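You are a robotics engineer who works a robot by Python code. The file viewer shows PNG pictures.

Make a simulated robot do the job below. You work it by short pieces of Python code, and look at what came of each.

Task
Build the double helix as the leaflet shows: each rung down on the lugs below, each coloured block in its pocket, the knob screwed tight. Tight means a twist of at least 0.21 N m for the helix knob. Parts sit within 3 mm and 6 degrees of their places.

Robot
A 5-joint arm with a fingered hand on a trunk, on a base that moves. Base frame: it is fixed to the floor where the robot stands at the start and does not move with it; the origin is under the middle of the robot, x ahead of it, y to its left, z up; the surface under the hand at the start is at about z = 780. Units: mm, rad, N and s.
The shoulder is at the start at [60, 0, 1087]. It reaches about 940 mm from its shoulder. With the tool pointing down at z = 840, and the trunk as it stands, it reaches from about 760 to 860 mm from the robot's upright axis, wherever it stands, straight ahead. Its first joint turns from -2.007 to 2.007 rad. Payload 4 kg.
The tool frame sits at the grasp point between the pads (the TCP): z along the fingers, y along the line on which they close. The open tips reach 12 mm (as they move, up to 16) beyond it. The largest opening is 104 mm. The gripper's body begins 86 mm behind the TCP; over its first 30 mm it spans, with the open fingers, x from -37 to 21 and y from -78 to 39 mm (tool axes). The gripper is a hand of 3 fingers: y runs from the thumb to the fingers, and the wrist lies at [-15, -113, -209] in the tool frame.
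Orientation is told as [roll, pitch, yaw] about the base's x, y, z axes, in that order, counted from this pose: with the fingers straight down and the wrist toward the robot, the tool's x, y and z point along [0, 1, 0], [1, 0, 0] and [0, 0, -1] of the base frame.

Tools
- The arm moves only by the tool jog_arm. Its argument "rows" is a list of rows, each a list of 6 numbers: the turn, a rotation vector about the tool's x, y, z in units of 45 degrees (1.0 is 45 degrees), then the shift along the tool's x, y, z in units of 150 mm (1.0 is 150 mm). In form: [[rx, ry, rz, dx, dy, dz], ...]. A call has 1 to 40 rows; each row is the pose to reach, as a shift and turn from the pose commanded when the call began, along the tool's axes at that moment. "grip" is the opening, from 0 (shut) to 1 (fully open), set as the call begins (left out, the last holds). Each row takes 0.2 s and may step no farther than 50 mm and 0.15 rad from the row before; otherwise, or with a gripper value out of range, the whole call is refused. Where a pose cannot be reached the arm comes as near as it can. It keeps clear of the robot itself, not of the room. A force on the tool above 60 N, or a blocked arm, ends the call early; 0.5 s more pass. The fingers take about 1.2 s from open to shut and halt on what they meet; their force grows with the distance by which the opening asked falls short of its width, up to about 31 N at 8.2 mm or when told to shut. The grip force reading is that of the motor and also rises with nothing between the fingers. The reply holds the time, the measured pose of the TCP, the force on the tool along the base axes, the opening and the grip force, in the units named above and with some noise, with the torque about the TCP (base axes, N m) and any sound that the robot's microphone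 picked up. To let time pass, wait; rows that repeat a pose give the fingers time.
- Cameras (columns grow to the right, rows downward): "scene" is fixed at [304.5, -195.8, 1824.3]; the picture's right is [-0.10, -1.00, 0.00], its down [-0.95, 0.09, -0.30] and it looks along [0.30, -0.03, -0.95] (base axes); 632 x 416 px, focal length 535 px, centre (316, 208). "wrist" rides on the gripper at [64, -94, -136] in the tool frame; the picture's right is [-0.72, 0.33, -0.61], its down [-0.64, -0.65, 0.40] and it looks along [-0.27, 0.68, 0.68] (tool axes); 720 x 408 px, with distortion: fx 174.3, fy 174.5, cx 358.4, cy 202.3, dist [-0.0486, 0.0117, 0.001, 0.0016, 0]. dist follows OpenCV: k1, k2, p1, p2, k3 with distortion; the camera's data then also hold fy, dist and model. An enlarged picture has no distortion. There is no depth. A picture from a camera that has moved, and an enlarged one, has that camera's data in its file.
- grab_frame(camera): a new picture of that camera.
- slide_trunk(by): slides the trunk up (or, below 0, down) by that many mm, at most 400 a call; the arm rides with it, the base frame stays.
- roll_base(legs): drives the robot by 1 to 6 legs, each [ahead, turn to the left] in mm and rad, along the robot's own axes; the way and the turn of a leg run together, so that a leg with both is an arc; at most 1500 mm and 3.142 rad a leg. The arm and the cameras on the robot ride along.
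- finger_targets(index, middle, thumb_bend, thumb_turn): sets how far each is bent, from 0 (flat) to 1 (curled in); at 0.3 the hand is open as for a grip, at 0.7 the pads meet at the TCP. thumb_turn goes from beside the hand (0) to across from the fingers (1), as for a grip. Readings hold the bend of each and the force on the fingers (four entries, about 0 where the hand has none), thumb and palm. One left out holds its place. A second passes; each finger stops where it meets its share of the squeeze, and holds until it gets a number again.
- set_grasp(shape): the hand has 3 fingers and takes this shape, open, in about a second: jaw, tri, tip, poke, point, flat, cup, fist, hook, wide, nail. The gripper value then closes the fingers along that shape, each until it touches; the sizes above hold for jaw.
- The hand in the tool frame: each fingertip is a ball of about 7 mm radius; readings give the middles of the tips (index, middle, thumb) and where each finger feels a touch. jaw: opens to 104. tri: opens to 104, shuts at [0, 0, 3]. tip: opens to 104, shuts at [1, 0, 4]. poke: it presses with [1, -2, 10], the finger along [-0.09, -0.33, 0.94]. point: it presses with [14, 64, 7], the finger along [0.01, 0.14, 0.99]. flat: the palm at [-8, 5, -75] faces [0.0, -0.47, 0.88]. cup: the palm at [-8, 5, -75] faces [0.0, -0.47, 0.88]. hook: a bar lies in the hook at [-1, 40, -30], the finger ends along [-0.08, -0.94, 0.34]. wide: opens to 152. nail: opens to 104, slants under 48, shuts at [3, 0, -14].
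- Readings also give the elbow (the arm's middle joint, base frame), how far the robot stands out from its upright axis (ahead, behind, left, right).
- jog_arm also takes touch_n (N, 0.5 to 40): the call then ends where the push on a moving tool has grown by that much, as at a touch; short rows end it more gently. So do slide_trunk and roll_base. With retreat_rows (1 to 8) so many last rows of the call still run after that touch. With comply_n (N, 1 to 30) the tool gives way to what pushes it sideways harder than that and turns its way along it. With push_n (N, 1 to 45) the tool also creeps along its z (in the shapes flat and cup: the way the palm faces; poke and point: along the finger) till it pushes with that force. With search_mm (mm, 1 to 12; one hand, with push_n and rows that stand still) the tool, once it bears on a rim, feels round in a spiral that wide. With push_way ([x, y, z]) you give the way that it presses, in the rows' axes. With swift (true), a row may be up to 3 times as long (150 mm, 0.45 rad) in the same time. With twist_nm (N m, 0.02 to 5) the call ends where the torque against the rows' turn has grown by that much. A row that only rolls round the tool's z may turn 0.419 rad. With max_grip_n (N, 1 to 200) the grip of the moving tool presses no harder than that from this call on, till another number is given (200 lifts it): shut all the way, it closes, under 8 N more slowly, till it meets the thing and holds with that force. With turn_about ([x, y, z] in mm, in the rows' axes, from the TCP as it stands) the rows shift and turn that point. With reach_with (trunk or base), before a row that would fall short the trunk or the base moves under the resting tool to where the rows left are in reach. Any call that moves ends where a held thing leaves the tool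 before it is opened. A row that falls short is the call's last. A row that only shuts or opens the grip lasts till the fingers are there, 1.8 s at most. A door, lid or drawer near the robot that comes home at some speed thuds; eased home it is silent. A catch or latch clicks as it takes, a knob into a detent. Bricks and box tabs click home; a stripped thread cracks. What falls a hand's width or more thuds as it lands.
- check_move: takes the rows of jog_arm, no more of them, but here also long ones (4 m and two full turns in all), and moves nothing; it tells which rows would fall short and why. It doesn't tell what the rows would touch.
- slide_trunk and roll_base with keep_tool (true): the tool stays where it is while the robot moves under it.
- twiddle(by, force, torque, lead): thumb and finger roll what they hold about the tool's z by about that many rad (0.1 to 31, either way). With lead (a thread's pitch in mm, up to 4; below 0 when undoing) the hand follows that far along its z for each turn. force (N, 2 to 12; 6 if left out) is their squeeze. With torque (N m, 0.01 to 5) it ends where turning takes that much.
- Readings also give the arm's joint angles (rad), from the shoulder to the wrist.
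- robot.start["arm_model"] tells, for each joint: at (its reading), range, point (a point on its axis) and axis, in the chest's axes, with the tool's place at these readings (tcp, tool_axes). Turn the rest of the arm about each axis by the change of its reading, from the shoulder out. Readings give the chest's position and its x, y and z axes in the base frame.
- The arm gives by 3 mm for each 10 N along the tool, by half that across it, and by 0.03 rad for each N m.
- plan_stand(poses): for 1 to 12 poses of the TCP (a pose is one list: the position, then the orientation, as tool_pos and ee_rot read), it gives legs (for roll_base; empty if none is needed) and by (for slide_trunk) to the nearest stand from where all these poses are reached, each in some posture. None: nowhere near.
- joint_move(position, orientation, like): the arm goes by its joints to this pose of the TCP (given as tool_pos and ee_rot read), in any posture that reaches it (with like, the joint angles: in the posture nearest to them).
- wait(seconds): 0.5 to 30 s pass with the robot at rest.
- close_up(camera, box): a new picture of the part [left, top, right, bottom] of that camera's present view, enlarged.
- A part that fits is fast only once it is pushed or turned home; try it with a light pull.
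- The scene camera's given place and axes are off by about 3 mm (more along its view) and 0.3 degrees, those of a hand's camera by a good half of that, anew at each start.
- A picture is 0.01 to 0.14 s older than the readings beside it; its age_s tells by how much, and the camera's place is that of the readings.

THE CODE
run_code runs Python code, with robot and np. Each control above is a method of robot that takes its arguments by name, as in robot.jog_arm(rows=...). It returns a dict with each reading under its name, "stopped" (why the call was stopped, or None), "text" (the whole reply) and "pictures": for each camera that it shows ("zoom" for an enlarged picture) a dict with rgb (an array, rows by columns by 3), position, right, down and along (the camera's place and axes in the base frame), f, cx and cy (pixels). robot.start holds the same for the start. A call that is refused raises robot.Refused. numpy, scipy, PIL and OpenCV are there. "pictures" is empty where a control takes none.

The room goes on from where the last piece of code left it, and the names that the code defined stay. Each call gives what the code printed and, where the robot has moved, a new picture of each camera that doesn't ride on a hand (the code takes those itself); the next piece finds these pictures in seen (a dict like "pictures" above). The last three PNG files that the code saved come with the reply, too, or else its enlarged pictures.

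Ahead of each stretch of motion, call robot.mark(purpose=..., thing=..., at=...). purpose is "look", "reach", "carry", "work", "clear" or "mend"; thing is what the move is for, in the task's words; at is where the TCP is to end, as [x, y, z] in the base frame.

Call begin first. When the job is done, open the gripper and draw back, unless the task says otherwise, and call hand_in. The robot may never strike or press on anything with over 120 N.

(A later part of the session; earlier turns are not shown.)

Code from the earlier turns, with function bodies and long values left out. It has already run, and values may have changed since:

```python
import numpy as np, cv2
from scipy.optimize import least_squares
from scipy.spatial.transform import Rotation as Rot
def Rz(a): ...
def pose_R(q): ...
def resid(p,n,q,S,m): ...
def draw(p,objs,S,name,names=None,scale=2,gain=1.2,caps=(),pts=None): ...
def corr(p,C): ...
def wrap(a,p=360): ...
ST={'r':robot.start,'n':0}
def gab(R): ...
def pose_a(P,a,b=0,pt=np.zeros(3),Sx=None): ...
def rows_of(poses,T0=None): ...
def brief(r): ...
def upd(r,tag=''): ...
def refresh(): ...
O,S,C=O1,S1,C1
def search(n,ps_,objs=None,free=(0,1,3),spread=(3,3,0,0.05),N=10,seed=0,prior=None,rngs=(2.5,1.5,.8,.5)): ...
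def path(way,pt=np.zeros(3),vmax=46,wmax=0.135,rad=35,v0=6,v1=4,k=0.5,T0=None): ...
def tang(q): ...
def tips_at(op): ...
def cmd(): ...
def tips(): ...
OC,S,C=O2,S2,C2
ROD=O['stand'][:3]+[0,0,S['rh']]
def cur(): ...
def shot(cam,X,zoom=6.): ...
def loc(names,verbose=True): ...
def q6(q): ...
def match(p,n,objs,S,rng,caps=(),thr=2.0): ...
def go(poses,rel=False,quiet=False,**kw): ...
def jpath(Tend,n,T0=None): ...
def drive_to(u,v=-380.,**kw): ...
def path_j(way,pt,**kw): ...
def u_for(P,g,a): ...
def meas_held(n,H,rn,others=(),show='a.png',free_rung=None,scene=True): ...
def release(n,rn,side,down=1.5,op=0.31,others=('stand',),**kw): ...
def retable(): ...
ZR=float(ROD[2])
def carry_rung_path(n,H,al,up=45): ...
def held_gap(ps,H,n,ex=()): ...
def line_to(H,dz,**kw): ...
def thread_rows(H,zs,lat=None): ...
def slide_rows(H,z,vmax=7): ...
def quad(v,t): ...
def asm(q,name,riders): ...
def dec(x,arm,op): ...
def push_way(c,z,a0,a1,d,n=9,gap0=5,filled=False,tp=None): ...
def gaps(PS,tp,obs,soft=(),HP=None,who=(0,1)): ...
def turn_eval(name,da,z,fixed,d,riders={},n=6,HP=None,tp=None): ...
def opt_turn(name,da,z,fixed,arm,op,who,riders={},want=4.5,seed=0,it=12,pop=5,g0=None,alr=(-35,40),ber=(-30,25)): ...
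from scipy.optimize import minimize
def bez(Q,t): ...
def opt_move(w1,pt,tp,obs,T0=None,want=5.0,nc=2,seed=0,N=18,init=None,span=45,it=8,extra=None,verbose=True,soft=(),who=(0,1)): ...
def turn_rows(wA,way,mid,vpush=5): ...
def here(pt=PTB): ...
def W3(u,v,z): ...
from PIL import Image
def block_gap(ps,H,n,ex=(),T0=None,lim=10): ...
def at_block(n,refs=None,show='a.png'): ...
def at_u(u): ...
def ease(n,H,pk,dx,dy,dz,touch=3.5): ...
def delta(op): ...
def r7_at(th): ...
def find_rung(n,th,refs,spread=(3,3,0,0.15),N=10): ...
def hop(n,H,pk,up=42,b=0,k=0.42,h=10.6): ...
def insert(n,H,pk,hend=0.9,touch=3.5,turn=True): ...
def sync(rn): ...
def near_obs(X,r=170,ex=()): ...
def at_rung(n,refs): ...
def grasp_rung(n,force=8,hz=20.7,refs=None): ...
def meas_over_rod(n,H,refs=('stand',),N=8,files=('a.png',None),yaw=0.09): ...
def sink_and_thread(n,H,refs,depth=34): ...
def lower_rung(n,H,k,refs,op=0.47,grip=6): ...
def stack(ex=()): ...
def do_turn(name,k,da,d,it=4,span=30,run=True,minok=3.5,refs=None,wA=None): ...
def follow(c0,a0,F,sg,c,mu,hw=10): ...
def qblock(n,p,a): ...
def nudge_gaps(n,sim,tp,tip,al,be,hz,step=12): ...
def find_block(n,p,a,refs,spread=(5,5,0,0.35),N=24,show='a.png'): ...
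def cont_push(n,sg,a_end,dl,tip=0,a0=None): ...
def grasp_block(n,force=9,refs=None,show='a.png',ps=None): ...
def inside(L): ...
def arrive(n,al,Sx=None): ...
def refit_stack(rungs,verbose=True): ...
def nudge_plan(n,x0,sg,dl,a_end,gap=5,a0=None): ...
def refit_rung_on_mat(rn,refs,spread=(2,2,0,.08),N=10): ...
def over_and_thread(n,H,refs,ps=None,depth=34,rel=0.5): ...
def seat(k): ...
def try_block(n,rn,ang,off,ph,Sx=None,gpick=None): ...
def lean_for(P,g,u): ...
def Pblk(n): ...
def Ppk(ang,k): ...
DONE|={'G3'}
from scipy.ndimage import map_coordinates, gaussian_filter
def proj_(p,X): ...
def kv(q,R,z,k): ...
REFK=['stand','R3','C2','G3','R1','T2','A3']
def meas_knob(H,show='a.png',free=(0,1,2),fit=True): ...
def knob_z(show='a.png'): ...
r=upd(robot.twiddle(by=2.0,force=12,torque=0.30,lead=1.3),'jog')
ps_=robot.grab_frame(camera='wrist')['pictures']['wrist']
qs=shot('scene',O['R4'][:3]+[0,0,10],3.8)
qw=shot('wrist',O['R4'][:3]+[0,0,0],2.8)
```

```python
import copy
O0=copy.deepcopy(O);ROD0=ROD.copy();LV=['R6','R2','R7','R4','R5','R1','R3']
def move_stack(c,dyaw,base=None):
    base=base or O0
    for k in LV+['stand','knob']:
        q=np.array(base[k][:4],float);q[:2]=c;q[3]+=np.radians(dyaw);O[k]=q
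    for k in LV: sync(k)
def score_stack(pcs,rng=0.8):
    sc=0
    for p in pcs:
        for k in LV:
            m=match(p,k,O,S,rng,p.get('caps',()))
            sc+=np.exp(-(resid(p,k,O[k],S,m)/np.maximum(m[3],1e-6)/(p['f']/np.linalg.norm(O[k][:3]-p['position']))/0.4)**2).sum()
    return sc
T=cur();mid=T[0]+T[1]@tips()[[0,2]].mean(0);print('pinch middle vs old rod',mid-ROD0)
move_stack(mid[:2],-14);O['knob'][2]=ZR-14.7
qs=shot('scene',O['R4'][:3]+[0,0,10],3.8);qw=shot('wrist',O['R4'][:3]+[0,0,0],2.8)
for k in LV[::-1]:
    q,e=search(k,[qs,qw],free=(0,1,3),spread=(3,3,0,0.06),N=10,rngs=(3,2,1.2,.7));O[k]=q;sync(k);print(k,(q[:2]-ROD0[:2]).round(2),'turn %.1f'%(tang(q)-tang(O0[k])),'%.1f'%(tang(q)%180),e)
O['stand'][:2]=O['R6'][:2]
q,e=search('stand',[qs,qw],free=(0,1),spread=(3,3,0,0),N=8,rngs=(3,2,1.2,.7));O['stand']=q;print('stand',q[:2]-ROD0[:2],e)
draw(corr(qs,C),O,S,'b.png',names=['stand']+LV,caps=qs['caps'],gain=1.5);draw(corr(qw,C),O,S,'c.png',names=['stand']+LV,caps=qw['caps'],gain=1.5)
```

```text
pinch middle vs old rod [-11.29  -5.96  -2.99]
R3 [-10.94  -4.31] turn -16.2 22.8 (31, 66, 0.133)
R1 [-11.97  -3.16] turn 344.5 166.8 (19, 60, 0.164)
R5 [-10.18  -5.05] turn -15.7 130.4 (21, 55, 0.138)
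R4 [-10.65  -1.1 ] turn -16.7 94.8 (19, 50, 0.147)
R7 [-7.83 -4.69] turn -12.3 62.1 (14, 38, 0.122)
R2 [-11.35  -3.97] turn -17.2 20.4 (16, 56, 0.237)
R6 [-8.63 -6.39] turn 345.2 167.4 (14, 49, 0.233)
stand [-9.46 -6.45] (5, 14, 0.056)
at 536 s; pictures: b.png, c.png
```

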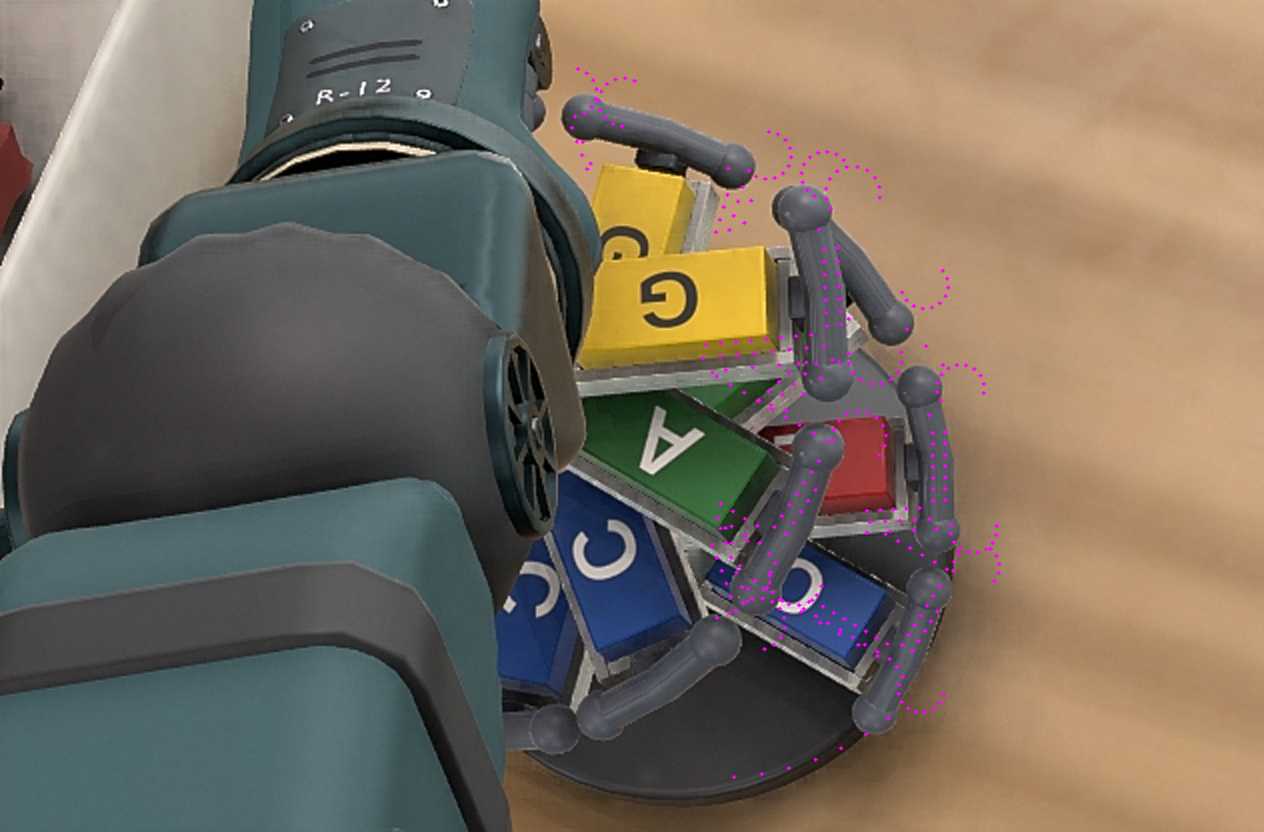

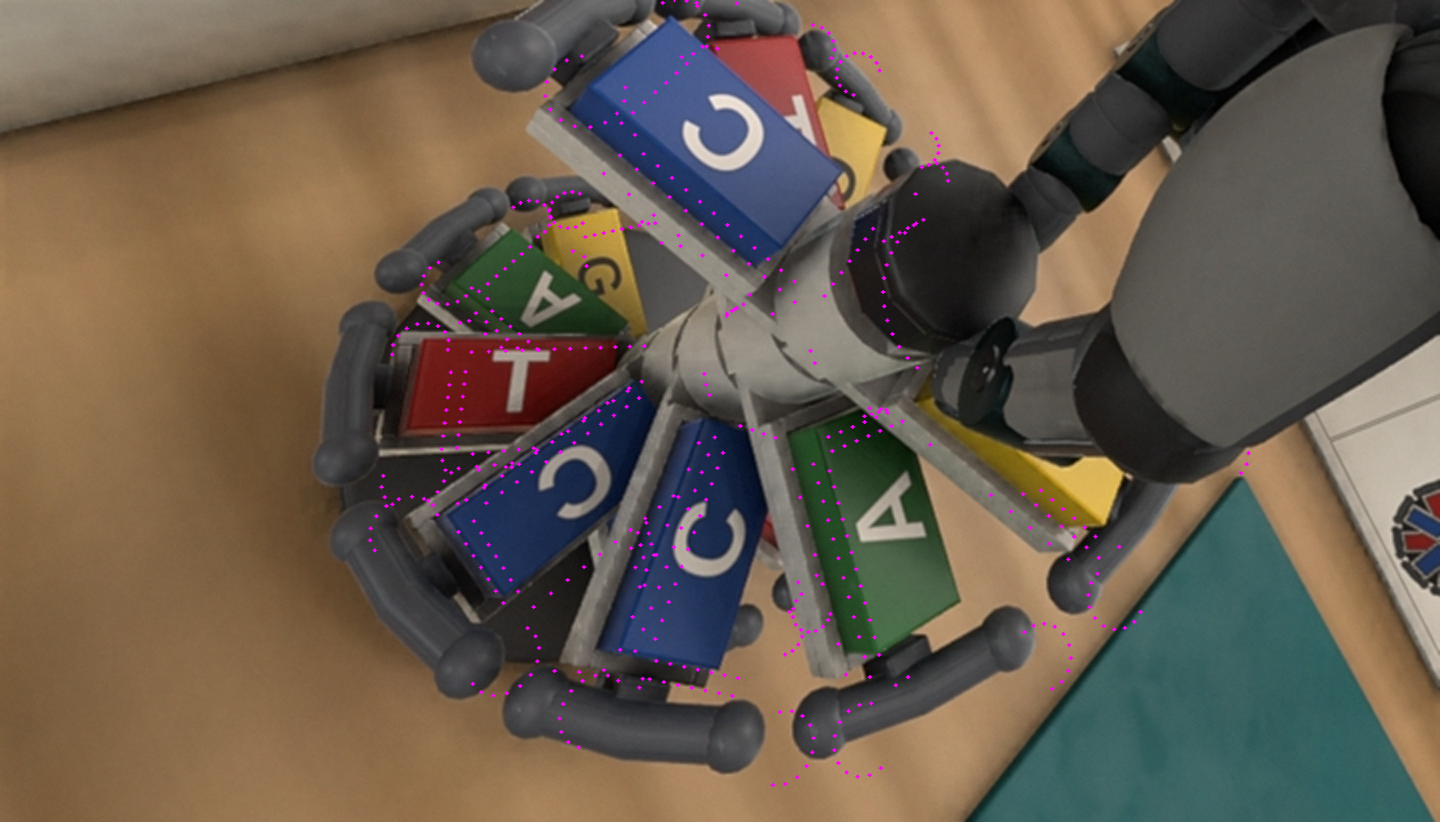

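```python
pcs=corr(qs,C);pcw=corr(qw,C)
def ball(k,sx,hi,q=None):
    q=q6(O0[k] if q is None else q);a=(0 if sx==0 else np.pi)+(S['ba'] if hi else -S['ba'])
    return q[:3]+pose_R(q)@[S['br']*np.cos(a),S['br']*np.sin(a),S['bz1'] if hi else S['bz0']]
# (rung, table angle of that arm before, high?, pixel in the 2x picture)
obs_s=[('R3',39,1,(808,208)),('R3',39,0,(827,377)),('R1',2,1,(818,447)),('R1',2,0,(755,589)),('R5',-34,1,(715,641)),('R5',-34,0,(600,716)),('R4',111,1,(584,117)),('R4',111,0,(733,165)),('R7',74,0,(891,323)),('R2',37,1,(919,387)),('R2',37,0,(938,530)),('R6',2,1,(929,589)),('R6',2,0,(874,712))]
obs_w=[('R1',2,1,(1006,636)),('R1',2,0,(820,728)),('R5',-34,1,(729,736)),('R5',-34,0,(530,702)),('R4',-69,1,(467,660)),('R4',-69,0,(358,540)),('R7',-106,1,(341,458)),('R2',-143,1,(396,272)),('R3',219,1,(510,55)),('R3',39,0,(1072,587))]
def sd(k,ang): return 0 if abs(wrap(tang(O0[k])-ang))<90 else 1
B0=np.r_[ROD0[:2],O0['stand'][2]]
def f(x):
    R=Rot.from_rotvec([x[3],x[4],0]).as_matrix()@Rz(x[2]);out=[]
    for p,ob in((pcs,obs_s),(pcw,obs_w)):
        X=np.array([B0+[x[0],x[1],x[5]]+R@(ball(k,sd(k,a),h)-B0) for k,a,h,_ in ob]);out.append((proj_(p,X)-np.array([o[3] for o in ob])/2.).ravel())
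    return np.concatenate(out)
r_=least_squares(f,[-15,5,-0.25,0,0,0],loss='soft_l1');x=r_.x;print(x[:2],np.degrees(x[2:5]),x[5],np.round(r_.fun,1))
move_stack(ROD0[:2]+x[:2],np.degrees(x[2]));O['knob'][2]=ZR-14.7
for k in LV[::-1]:
    q,e=search(k,[qs,qw],free=(0,1,3),spread=(2,2,0,0.04),N=8,rngs=(3,2,1.2,.7));O[k]=q;sync(k);print(k,(q[:2]-ROD0[:2]).round(2),'turn %.1f'%wrap(tang(q)-tang(O0[k])),'%.1f'%(tang(q)%180),e)
q,e=search('stand',[qs,qw],free=(0,1),spread=(2,2,0,0),N=8,rngs=(3,2,1.2,.7));O['stand']=q;print('stand',q[:2]-ROD0[:2],e)
draw(corr(qs,C),O,S,'b.png',names=['stand']+LV,caps=qs['caps'],gain=1.5);draw(corr(qw,C),O,S,'c.png',names=['stand']+LV,caps=qw['caps'],gain=1.5)
```

```text
[-13.08   6.25] [-15.13  -0.01  -0.26] -0.6962816816117743 [-3.4  0.  -0.1 -2.4 -0.1  1.3  0.5  1.1 -0.8  1.2  0.4  0.2  1.1  0.4 -0.8  1.1 -0.2  0.3 -0.7  1.3 -1.1  0.5 -0.7  1.  -0.6  0.3 -0.5  1.7  1.3
 -2.6  0.   0.5  2.6 -0.5  0.6  1.6  3.2 -4.2  3.2 -0.7  2.7  0.1 -1.4  5.   1.3 -4.6]
R3 [-13.85   6.62] turn -16.1 22.8 (79, 161, 0.167)
R1 [-13.62   6.16] turn -15.4 166.8 (49, 120, 0.182)
R5 [-13.82   6.25] turn -14.5 131.6 (41, 94, 0.161)
R4 [-13.51   6.41] turn -14.9 96.6 (43, 110, 0.155)
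R7 [-13.54   5.85] turn -15.1 59.3 (42, 102, 0.192)
R2 [-13.14   6.  ] turn -15.2 22.4 (40, 102, 0.212)
R6 [-13.5    5.92] turn -14.7 167.6 (46, 109, 0.184)
stand [-13.47   6.15] (11, 18, 0.019)
at 536 s; pictures: b.png, c.png
```

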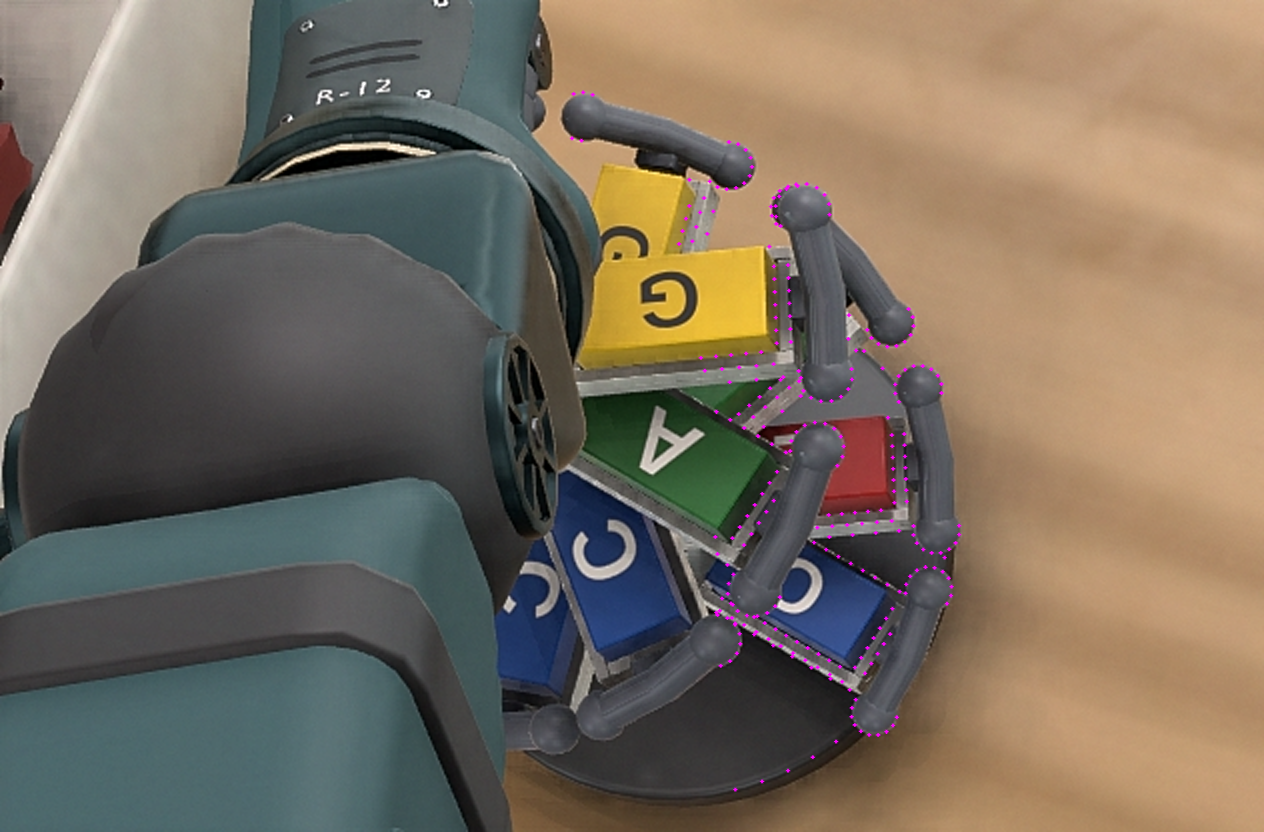

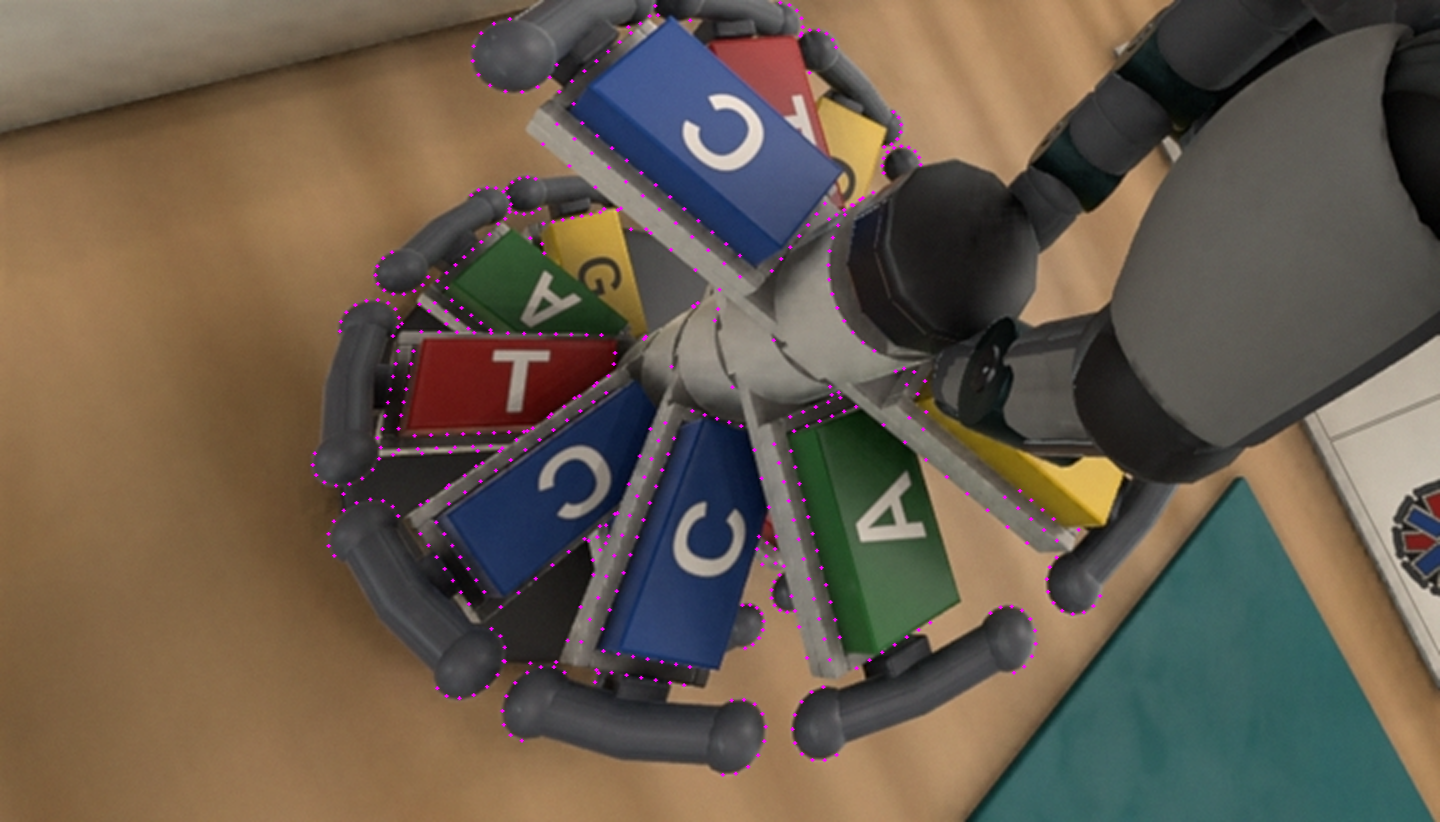

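```python
c=np.mean([O[k][:2] for k in LV+['stand']],0);print(c-ROD0[:2])
ROD[:2]=c
for k in LV+['stand','knob']: O[k]=np.array(O[k][:4],float);O[k][:2]=c
for k in LV: sync(k)
O['knob'][2]=ZR-14.7;DONE|={'knob'}
T=cur();print('knob axis in tool',T[1].T@(np.r_[c,ZR-4]-T[0]))
K=np.r_[c,ZR-14.7+10.8];PTK=np.array([0.2,-0.7,3.3])
for al in(-20,-14,-8,0,8,14,20,26):
    Tk=pose_a(K,al,0,PTK);print(al,round(gab(Tk[1])[0],1),gaps([Tk],tips_at(27),stack(('knob',))),gaps([Tk],tips_at(50),stack()))
s=T[0]+T[1]@PTK
ps=path([(s+(K-s)*0.55+[0,0,0.5],-4,0),(K,-14,0)],pt=PTK,rad=6,vmax=14,v0=2.5,v1=3,k=0.4)
print(len(ps),gaps([T]+ps,tips_at(52),stack()),robot.check_move(rows=rows_of(ps))['text'].split('\n')[0])
```

```text
[-13.56   6.17]
knob axis in tool [ 11.82 -12.31   3.85]
-20 54.2 [(0.92, 'ix3/R3')] [(9.35, 'th3/knob')]
-14 47.0 [(0.9, 'ix3/R3')] [(9.35, 'th3/knob')]
-8 39.0 [(0.89, 'ix3/R3')] [(9.35, 'th3/knob')]
0 27.7 [(0.9, 'ix3/R3')] [(9.35, 'th3/knob')]
8 16.4 [(0.92, 'ix3/R3')] [(9.35, 'th3/knob')]
14 8.6 [(0.94, 'ix3/R3')] [(9.35, 'th3/knob')]
20 1.6 [(0.97, 'ix3/R3')] [(9.35, 'th3/knob')]
26 -4.5 [(1.01, 'ix3/R3')] [(9.35, 'th3/knob')]
15 [(1.64, 'th3/knob'), (1.96, 'th3/knob'), (2.43, 'th3/knob'), (3.12, 'th3/knob'), (4.04, 'th3/knob'), (5.13, 'th3/knob'), (6.09, 'th3/knob'), (6.92, 'th3/knob'), (7.66, 'th3/knob'), (8.32, 'th3/knob'), (8.9, 'th3/knob'), (9.43, 'th3/knob'), (9.82, 'th3/knob'), (10.07, 'th3/knob'), (10.24, 'th3/knob'), (10.35, 'th3/knob')] every row is in reach
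at 536 s; pictures: scene
```

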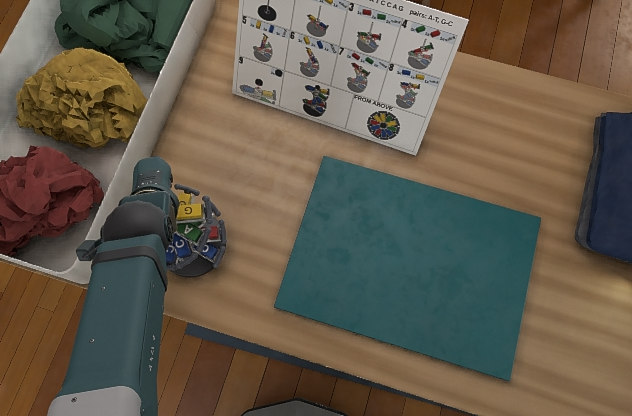

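```python
K=np.r_[c,ZR-14.7+11.5]
ps=path([(s+(K-s)*0.6+[0,0,0.3],-4,0),(K,-14,0)],pt=PTK,rad=6,vmax=18,v0=2.5,v1=4,k=0.45)
robot.mark(purpose='mend',thing='helix knob',at=list(map(float,ps[-1][0])))
r=go(ps,rel=0.0,grip=0.5)
def stack_fit(show=('b.png','c.png'),verbose=True):
    """one rigid shift and turn of the whole model, from both cameras; also fixes the wrist view"""
    refresh();qs=shot('scene',O['R4'][:3]+[0,0,10],3.8)
    Q={}
    for k in LV:
        q,e=search(k,[qs],free=(0,1,3),spread=(1.5,1.5,0,0.04),N=5,rngs=(3,2,1.2,.7),prior=0.2);Q[k]=(q,e[0])
    w=np.array([max(Q[k][1]-12,0.01) for k in LV]);d=np.array([np.r_[Q[k][0][:2]-O[k][:2],Q[k][0][3]-O[k][3]] for k in LV]);m=(w[:,None]*d).sum(0)/w.sum()
    if verbose: print('scene: shift',m[:2].round(2),'turn %.1f'%np.degrees(m[2]),[(k,Q[k][1],round(np.degrees(Q[k][0][3]-O[k][3]),1)) for k in LV])
    if show[0]: draw(corr(qs,C),O,S,show[0],names=['stand']+LV,caps=qs['caps'],gain=1.5)
    return m
m=stack_fit()
loc(REFK)
qw=shot('wrist',O['knob'][:3]+[0,0,6],5.0);draw(corr(qw,C),O,S,'a.png',names=['knob','R3','C2','G3'],caps=qw['caps'],pts=cur()[0]+tips()@cur()[1].T,gain=1.8)
T=cur();print('knob middle in tool',T[1].T@(K-T[0]),'tips',tips()[[0,2]])
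```

```text
13 rows t 538.9 pos [ 580.9   30.1 1017.6] gab [ 47.  -14.    0.1] F [-0.1, 0.4, -0.5] T [0.0, 0.01, 0.02] open 53.8 grip 0.0 stop None | err [-0.04 -0.61 -0.37] []
scene: shift [-0.09 -0.33] turn 0.0 [('R6', 42, np.float64(0.2)), ('R2', 27, np.float64(-0.8)), ('R7', 22, np.float64(0.0)), ('R4', 20, np.float64(0.1)), ('R5', 51, np.float64(-0.1)), ('R1', 34, np.float64(0.4)), ('R3', 46, np.float64(0.1))]
view [ 0.59  1.05 -0.05 -0.61  0.86  1.19] tool shift [-0.73  0.92  1.03] {'standw': (10, 23), 'R3w': (66, 123), 'C2w': (40, 46), 'G3w': (11, 12), 'R1w': (43, 81), 'T2w': (8, 8), 'A3w': (37, 46)}
knob middle in tool [-0.22 -0.12  4.09] tips [[ -0.07  32.96   4.03]
 [ -0.3  -33.95   3.01]]
at 539 s; pictures: scene, b.png, a.png
```

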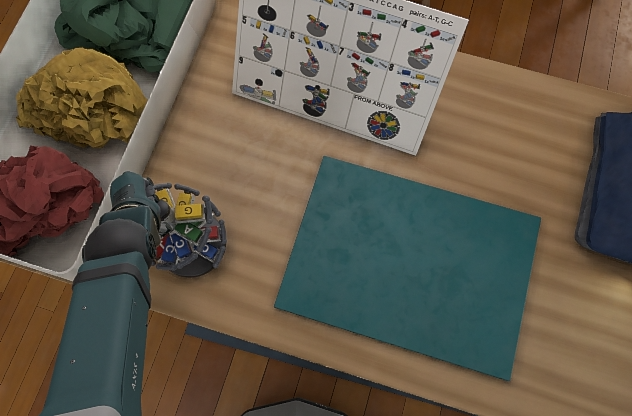

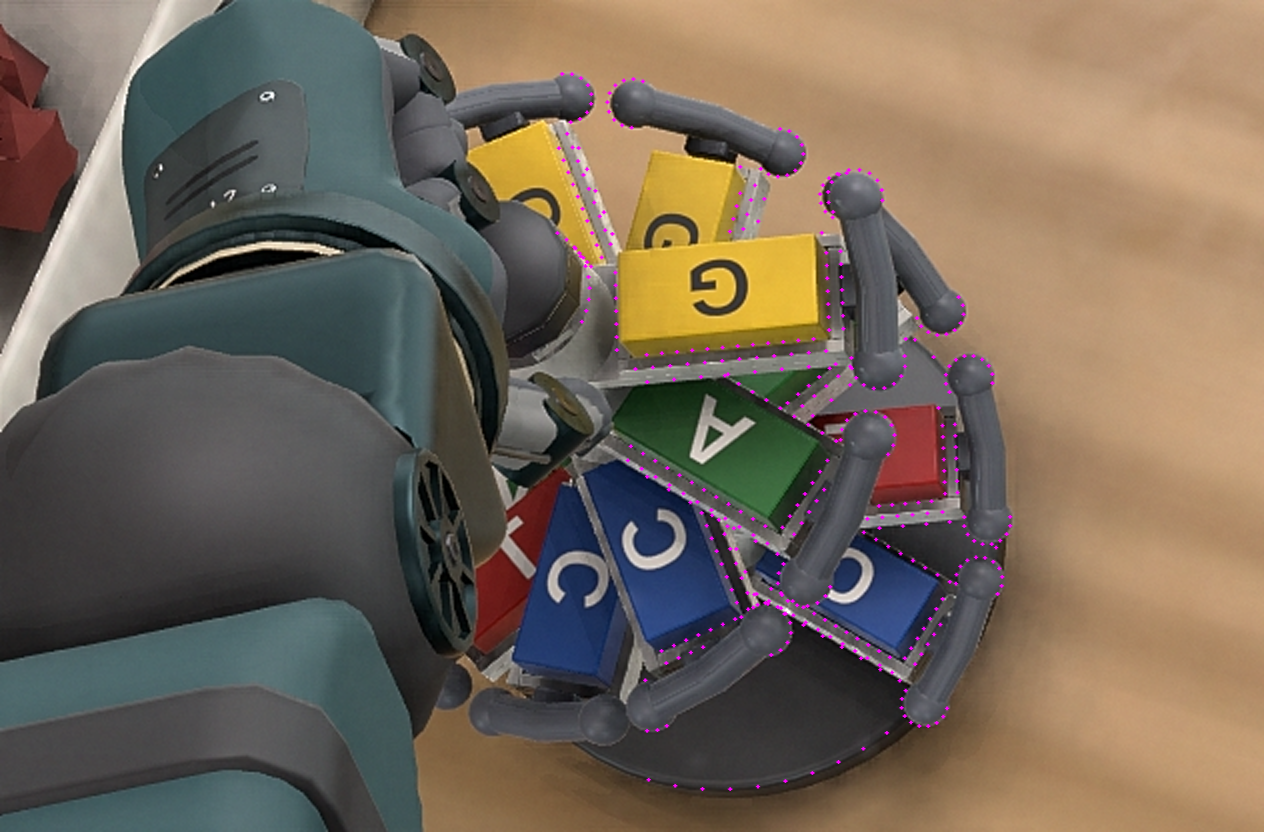

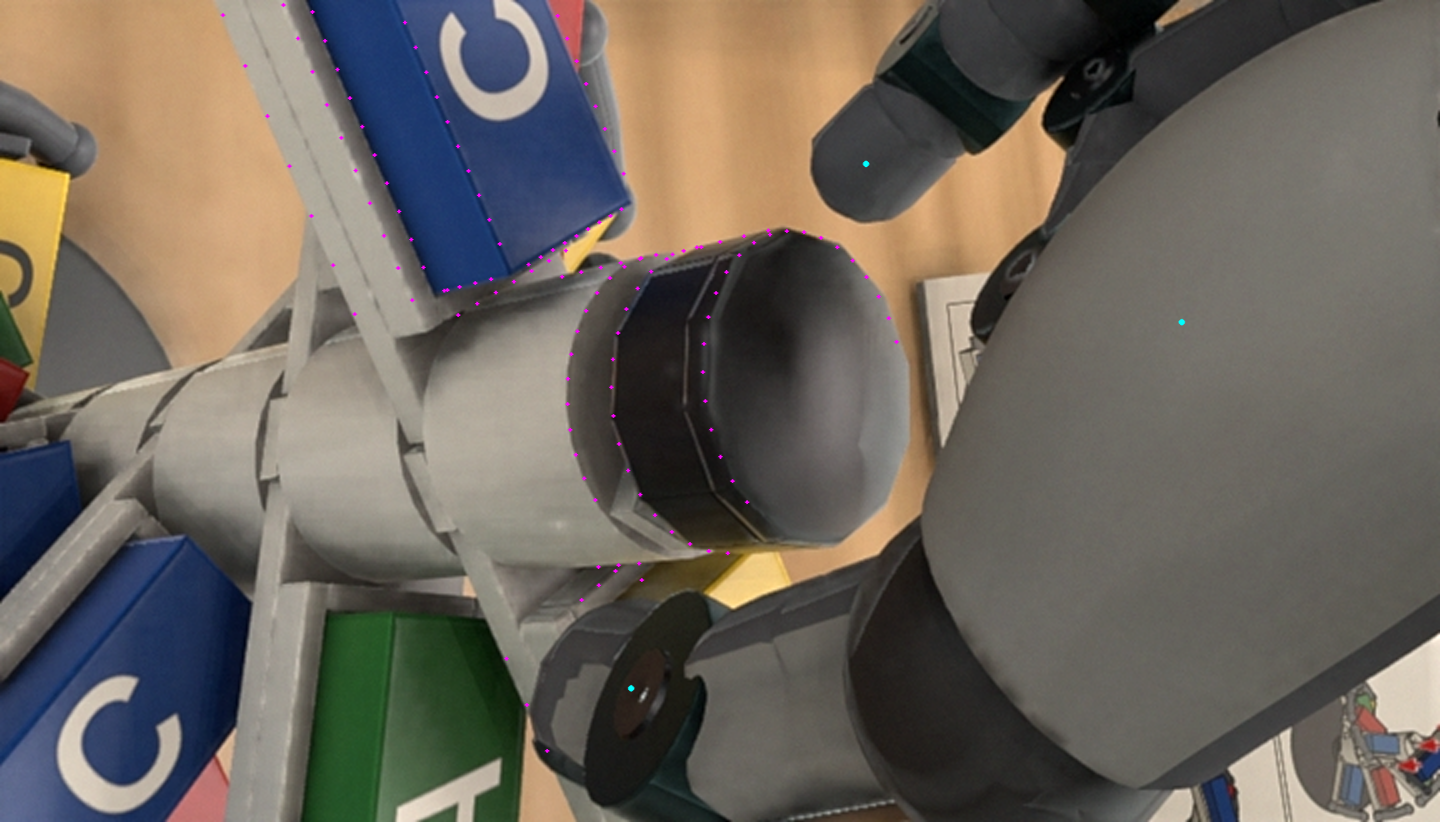

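```python
from scipy.spatial import ConvexHull
KS=np.array([16.0,6.0,15.6,15.0,18.0])
def sil_pts(p,q,ks):
    V=np.vstack([kv(q,ks[0],ks[1],np.arange(12)),kv(q,ks[0],ks[2],np.arange(12)),kv(q,ks[3],ks[4],np.arange(12))]);U=proj_(p,V);h=U[ConvexHull(U).vertices]
    P_=[];N_=[]
    for a,b in zip(h,np.roll(h,-1,0)):
        L=np.linalg.norm(b-a);m=max(2,int(L/2));t=(np.arange(m)+.5)/m;d=(b-a)/L;P_.append(np.c_[a+np.outer(t,b-a),np.full(m,L/m)]);N_.append(np.tile([d[1],-d[0]],(m,1)))
    return np.vstack(P_),np.vstack(N_),h
def knob_fit(qw,shape=False,show=None):
    global KS
    p=corr(qw,C);I=gaussian_filter(np.log(p['rgb'].astype(float).mean(2)+8),0.9);q0=np.array(O['knob'][:4],float)
    def sc(x):
        q=q0.copy();q[:2]+=x[:2];q[3]=np.radians(x[2]);ks=x[3:] if shape else KS
        P_,N_,h=sil_pts(p,q,ks);f_=lambda U:map_coordinates(I,[U[:,1]-0.5,U[:,0]-0.5],order=1,mode='nearest')
        return -(np.clip(f_(P_[:,:2]+1.1*N_)-f_(P_[:,:2]-1.1*N_),-0.05,0.45)*P_[:,2]).sum()/P_[:,2].sum()+0.002*(x[:2]**2).sum()+(0.002*((x[3:]-KS)**2).sum() if shape else 0)
    R_=[minimize(sc,np.r_[0,0,y,KS] if shape else np.r_[0,0,y],method='Nelder-Mead',options=dict(maxfev=900 if shape else 200,initial_simplex=None if 0 else np.vstack([x0,x0+np.diag(([.4,.4,3]+[.3]*5)[:len(x0)])]))) for y in range(0,30,5) for x0 in[np.r_[0,0,y,KS] if shape else np.r_[0.,0,y]]]
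    b=min(R_,key=lambda r:r.fun);x=b.x
    if shape: KS=x[3:]
    if show:
        import cv2
        q=q0.copy();q[:2]+=x[:2];q[3]=np.radians(x[2]);_,_,h=sil_pts(p,q,KS);im=cv2.resize(np.clip(p['rgb']*1.8,0,255).astype('uint8'),None,fx=2,fy=2,interpolation=cv2.INTER_CUBIC)
        for u in h: cv2.circle(im,(int(u[0]*2),int(u[1]*2)),3,(255,0,255),-1)
        Image.fromarray(im).save(show)
    print('knob yaw mod 30: %.1f'%(x[2]%30),'off',x[:2].round(2),'score %.3f'%-b.fun,[(round(r.x[2]%30,1),round(-r.fun,3)) for r in R_],KS.round(2) if shape else '');return x[2]%30
qw=shot('wrist',O['knob'][:3]+[0,0,10],6.0);y0=knob_fit(qw,shape=True,show='a.png');y0=knob_fit(qw)
print(ST['r'].keys())
```

```text
knob yaw mod 30: 10.1 off [-0.   -0.11] score 0.264 [(np.float64(10.1), np.float64(0.264)), (np.float64(10.1), np.float64(0.264)), (np.float64(10.1), np.float64(0.264)), (np.float64(10.1), np.float64(0.264)), (np.float64(10.2), np.float64(0.255)), (np.float64(10.0), np.float64(0.255))] [15.92  6.14 15.69 15.84 18.03]
knob yaw mod 30: 10.1 off [-0.   -0.11] score 0.266 [(np.float64(10.1), np.float64(0.266)), (np.float64(10.1), np.float64(0.266)), (np.float64(10.1), np.float64(0.266)), (np.float64(10.1), np.float64(0.266)), (np.float64(10.1), np.float64(0.266)), (np.float64(10.1), np.float64(0.266))] 
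dict_keys(['stopped', 'text', 't', 'tool_pos', 'ee_rot', 'ft_force', 'wrist_torque', 'opening', 'grip_force', 'shape', 'bend', 'finger forces', 'fingertips', 'joint angles', 'elbow', "joints allow a turn about the tool's z of", 'trunk travel left (down, up)', 'robot x, y, heading', 'stands out', 'chest position', 'chest axes', 'pictures'])
at 539 s; pictures: a.png
```

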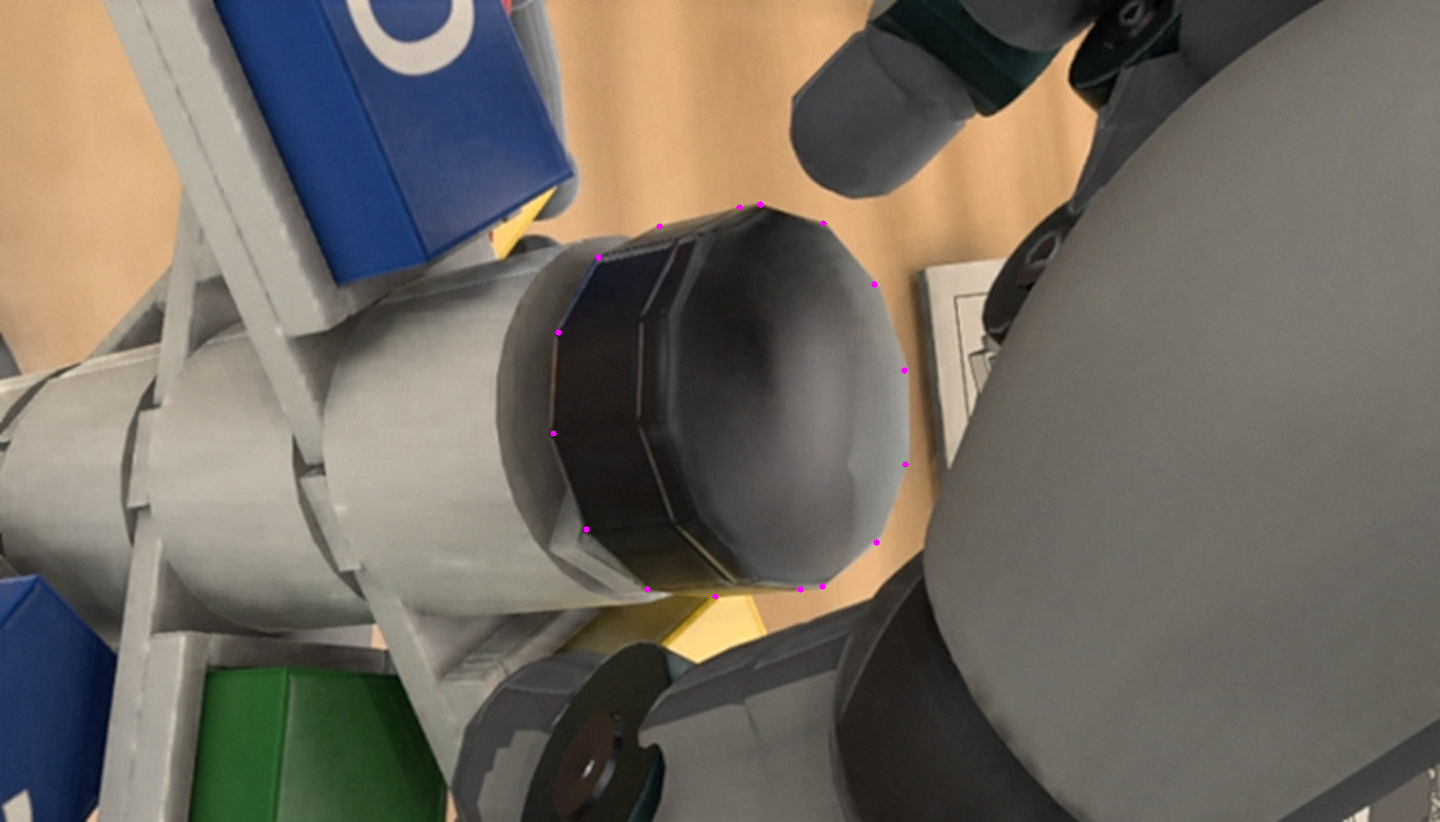

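```python
def report(r):
    t=r['text'];print({k:r[k] for k in('ft_force','wrist_torque','grip_force','finger forces','fingertips')},r.get('mean force',''),[l for l in t.split('\n') if l.startswith(('touch','sound','heard','mean'))])
T=cur();robot.mark(purpose='work',thing='helix knob',at=list(map(float,T[0])))
r=go([T],rel=True,grip=0.0,max_grip_n=15);report(r)
def sweep(a1,step=1.2,shift=(0,0,0),**kw):
    T=cur();g=gab(T[1]);pt=T[1].T@(KP-T[0]);pt=PIV;m=max(2,int(np.ceil(abs(a1-g[1])/step)));P0=T[0]+T[1]@pt
    ps=[pose_a(P0+np.array(shift)*min(1,2*(i+1)/m),g[1]+(a1-g[1])*(i+1)/m,g[2]*(1-(i+1)/m),pt) for i in range(m)]
    r=go(ps,rel=True,**kw);report(r);return r
T=cur();KP=np.r_[ROD[:2],(T[0]+T[1]@PTK)[2]];PIV=T[1].T@(KP-T[0]);print('pivot in tool',PIV)
```

```text
1 rows t 540.8 pos [ 580.7   28.6 1016.2] gab [ 46.9 -14.    0. ] F [0.3, -0.8, -0.4] T [0.05, -0.02, 0.0] open 27.6 grip 15.1 stop None | err [ 0.58 -0.44 -2.  ] ['mean force: [0.08, -0.29, -0.12]']
{'ft_force': [0.3, -0.8, -0.4], 'wrist_torque': [0.05, -0.02, 0.0], 'grip_force': 15.1, 'finger forces': [12.2, 0.1, 0.0, 0.0, 12.5, 0.1], 'fingertips': [[1.3, 19.0, 3.4], [-8.9, -3.1, -52.2], [1.0, -21.8, 2.4]]} [0.08, -0.29, -0.12] ['mean force: [0.08, -0.29, -0.12]', 'touch: [[1.4, 14.2, 3.2], -, [0.0, -16.2, 1.0]]']
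pivot in tool [ 0.24 -0.47  3.29]
at 541 s; pictures: scene
```

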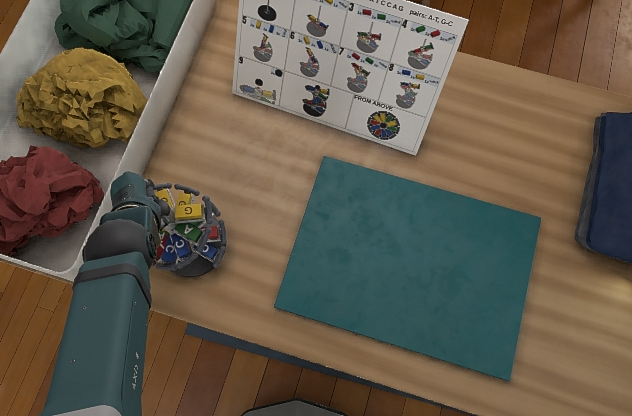

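```python
PIV=np.array([1.0,-1.1,2.9])
r=sweep(-5,step=1.0,twist_nm=0.27)
def look_knob():
    m=stack_fit(show=(None,None));loc(REFK)
    qw=shot('wrist',O['knob'][:3]+[0,0,10],6.0);y=knob_fit(qw,show='a.png');T=cur();print('knob axis in tool',(T[1].T@(np.r_[ROD[:2],(T[0]+T[1]@PIV)[2]]-T[0])).round(2),'pinch height %.1f'%((T[0]+T[1]@PIV)[2]-O['knob'][2]));return m,y
m,y=look_knob()
```

```text
10 rows t 543.1 pos [ 581.6   30.7 1016. ] gab [35.1 -5.   0.1] F [-0.8, -1.1, 0.5] T [0.02, -0.01, 0.13] open 26.2 grip 15.5 stop None | err [0.72 0.92 0.28] []
{'ft_force': [-0.8, -1.1, 0.5], 'wrist_torque': [0.02, -0.01, 0.13], 'grip_force': 15.5, 'finger forces': [12.7, 0.0, 0.0, 0.1, 14.4, 0.0], 'fingertips': [[0.1, 16.7, 3.6], [-9.6, -2.3, -59.3], [-2.6, -21.1, 2.5]]}  ['touch: [[-0.1, 12.5, 3.0], -, [-2.9, -17.0, 0.7]]']
scene: shift [-0.08 -0.31] turn 0.0 [('R6', 41, np.float64(0.2)), ('R2', 27, np.float64(-0.8)), ('R7', 22, np.float64(0.1)), ('R4', 20, np.float64(0.1)), ('R5', 46, np.float64(-0.1)), ('R1', 29, np.float64(0.6)), ('R3', 34, np.float64(0.3))]
view [ 1.05 -0.12  0.7  -0.38  1.44  1.11] tool shift [-0.32  1.65  1.07] {'standw': (11, 22), 'R3w': (80, 122), 'C2w': (39, 45), 'G3w': (14, 15), 'R1w': (35, 85), 'T2w': (15, 16), 'A3w': (36, 47)}
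knob yaw mod 30: 9.2 off [-0.08 -0.15] score 0.188 [(np.float64(9.2), np.float64(0.188)), (np.float64(9.2), np.float64(0.188)), (np.float64(9.2), np.float64(0.188)), (np.float64(9.2), np.float64(0.188)), (np.float64(9.2), np.float64(0.188)), (np.float64(27.5), np.float64(0.138))] 
knob axis in tool [-2.09 -1.24  3.17] pinch height 11.7
at 543 s; pictures: scene, a.png
```

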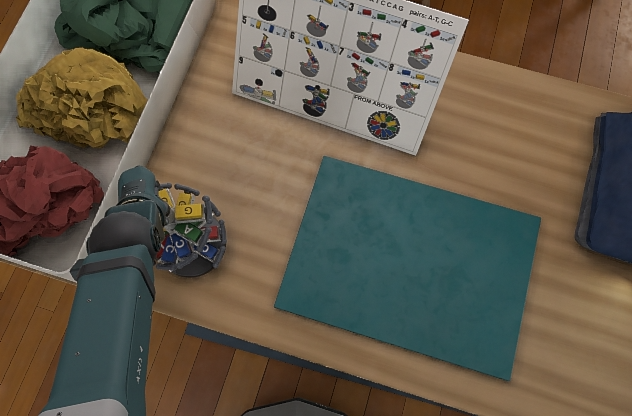

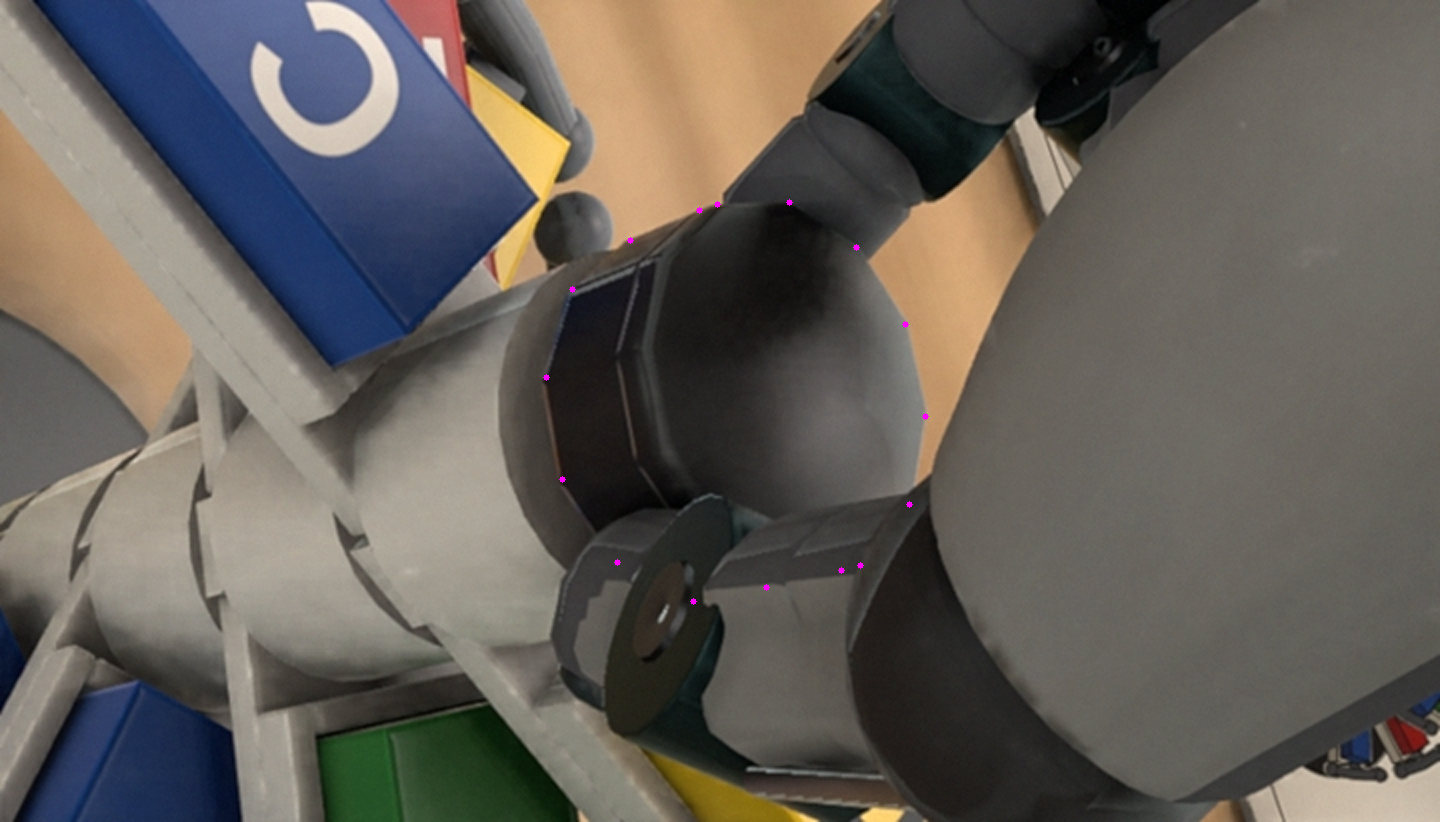

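```python
T=cur();PIV=np.array([-1.3,-1.5,2.9]);sh=T[1][:,0]*[1,1,0]*(-1.6)
r=sweep(6,step=1.0,shift=sh,twist_nm=0.16)
m,y=look_knob()
```

```text
11 rows t 545.7 pos [ 580.7   31.6 1016. ] gab [25.9  1.4 -0.3] F [-2.1, -2.9, -0.1] T [-0.01, -0.07, 0.29] open 24.5 grip 15.5 stop stopped in row 8: the torque grew by the amount asked; the commanded pose is now the measured one | err [-1.11  3.64 -0.88] []
{'ft_force': [-2.1, -2.9, -0.1], 'wrist_torque': [-0.01, -0.07, 0.29], 'grip_force': 15.5, 'finger forces': [13.8, 0.0, 0.0, 0.0, 16.7, 0.1], 'fingertips': [[0.7, 17.0, 3.6], [-9.6, -2.3, -59.3], [-2.3, -21.1, 3.1]]}  ['touch: [[-0.2, 12.3, 3.1], -, [-0.9, -16.5, 2.6]]']
scene: shift [-1.04  0.96] turn -1.9 [('R6', 38, np.float64(-1.5)), ('R2', 23, np.float64(-2.2)), ('R7', 16, np.float64(-1.7)), ('R4', 18, np.float64(-1.6)), ('R5', 35, np.float64(-2.0)), ('R1', 27, np.float64(-2.2)), ('R3', 31, np.float64(-1.9))]
view [-1.1  -1.71 -0.24 -0.2  -1.33 -0.51] tool shift [ 0.02 -1.51 -0.28] {'standw': (6, 16), 'R3w': (34, 82), 'C2w': (22, 38), 'G3w': (3, 4), 'R1w': (20, 62), 'T2w': (7, 16), 'A3w': (10, 18)}
knob yaw mod 30: 5.2 off [-1.61  0.45] score 0.163 [(np.float64(5.2), np.float64(0.163)), (np.float64(14.3), np.float64(0.067)), (np.float64(13.3), np.float64(0.067)), (np.float64(14.5), np.float64(0.067)), (np.float64(20.4), np.float64(0.105)), (np.float64(21.1), np.float64(0.104))] 
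knob axis in tool [-2.25 -0.52  2.88] pinch height 10.8
at 546 s; pictures: scene, a.png
```

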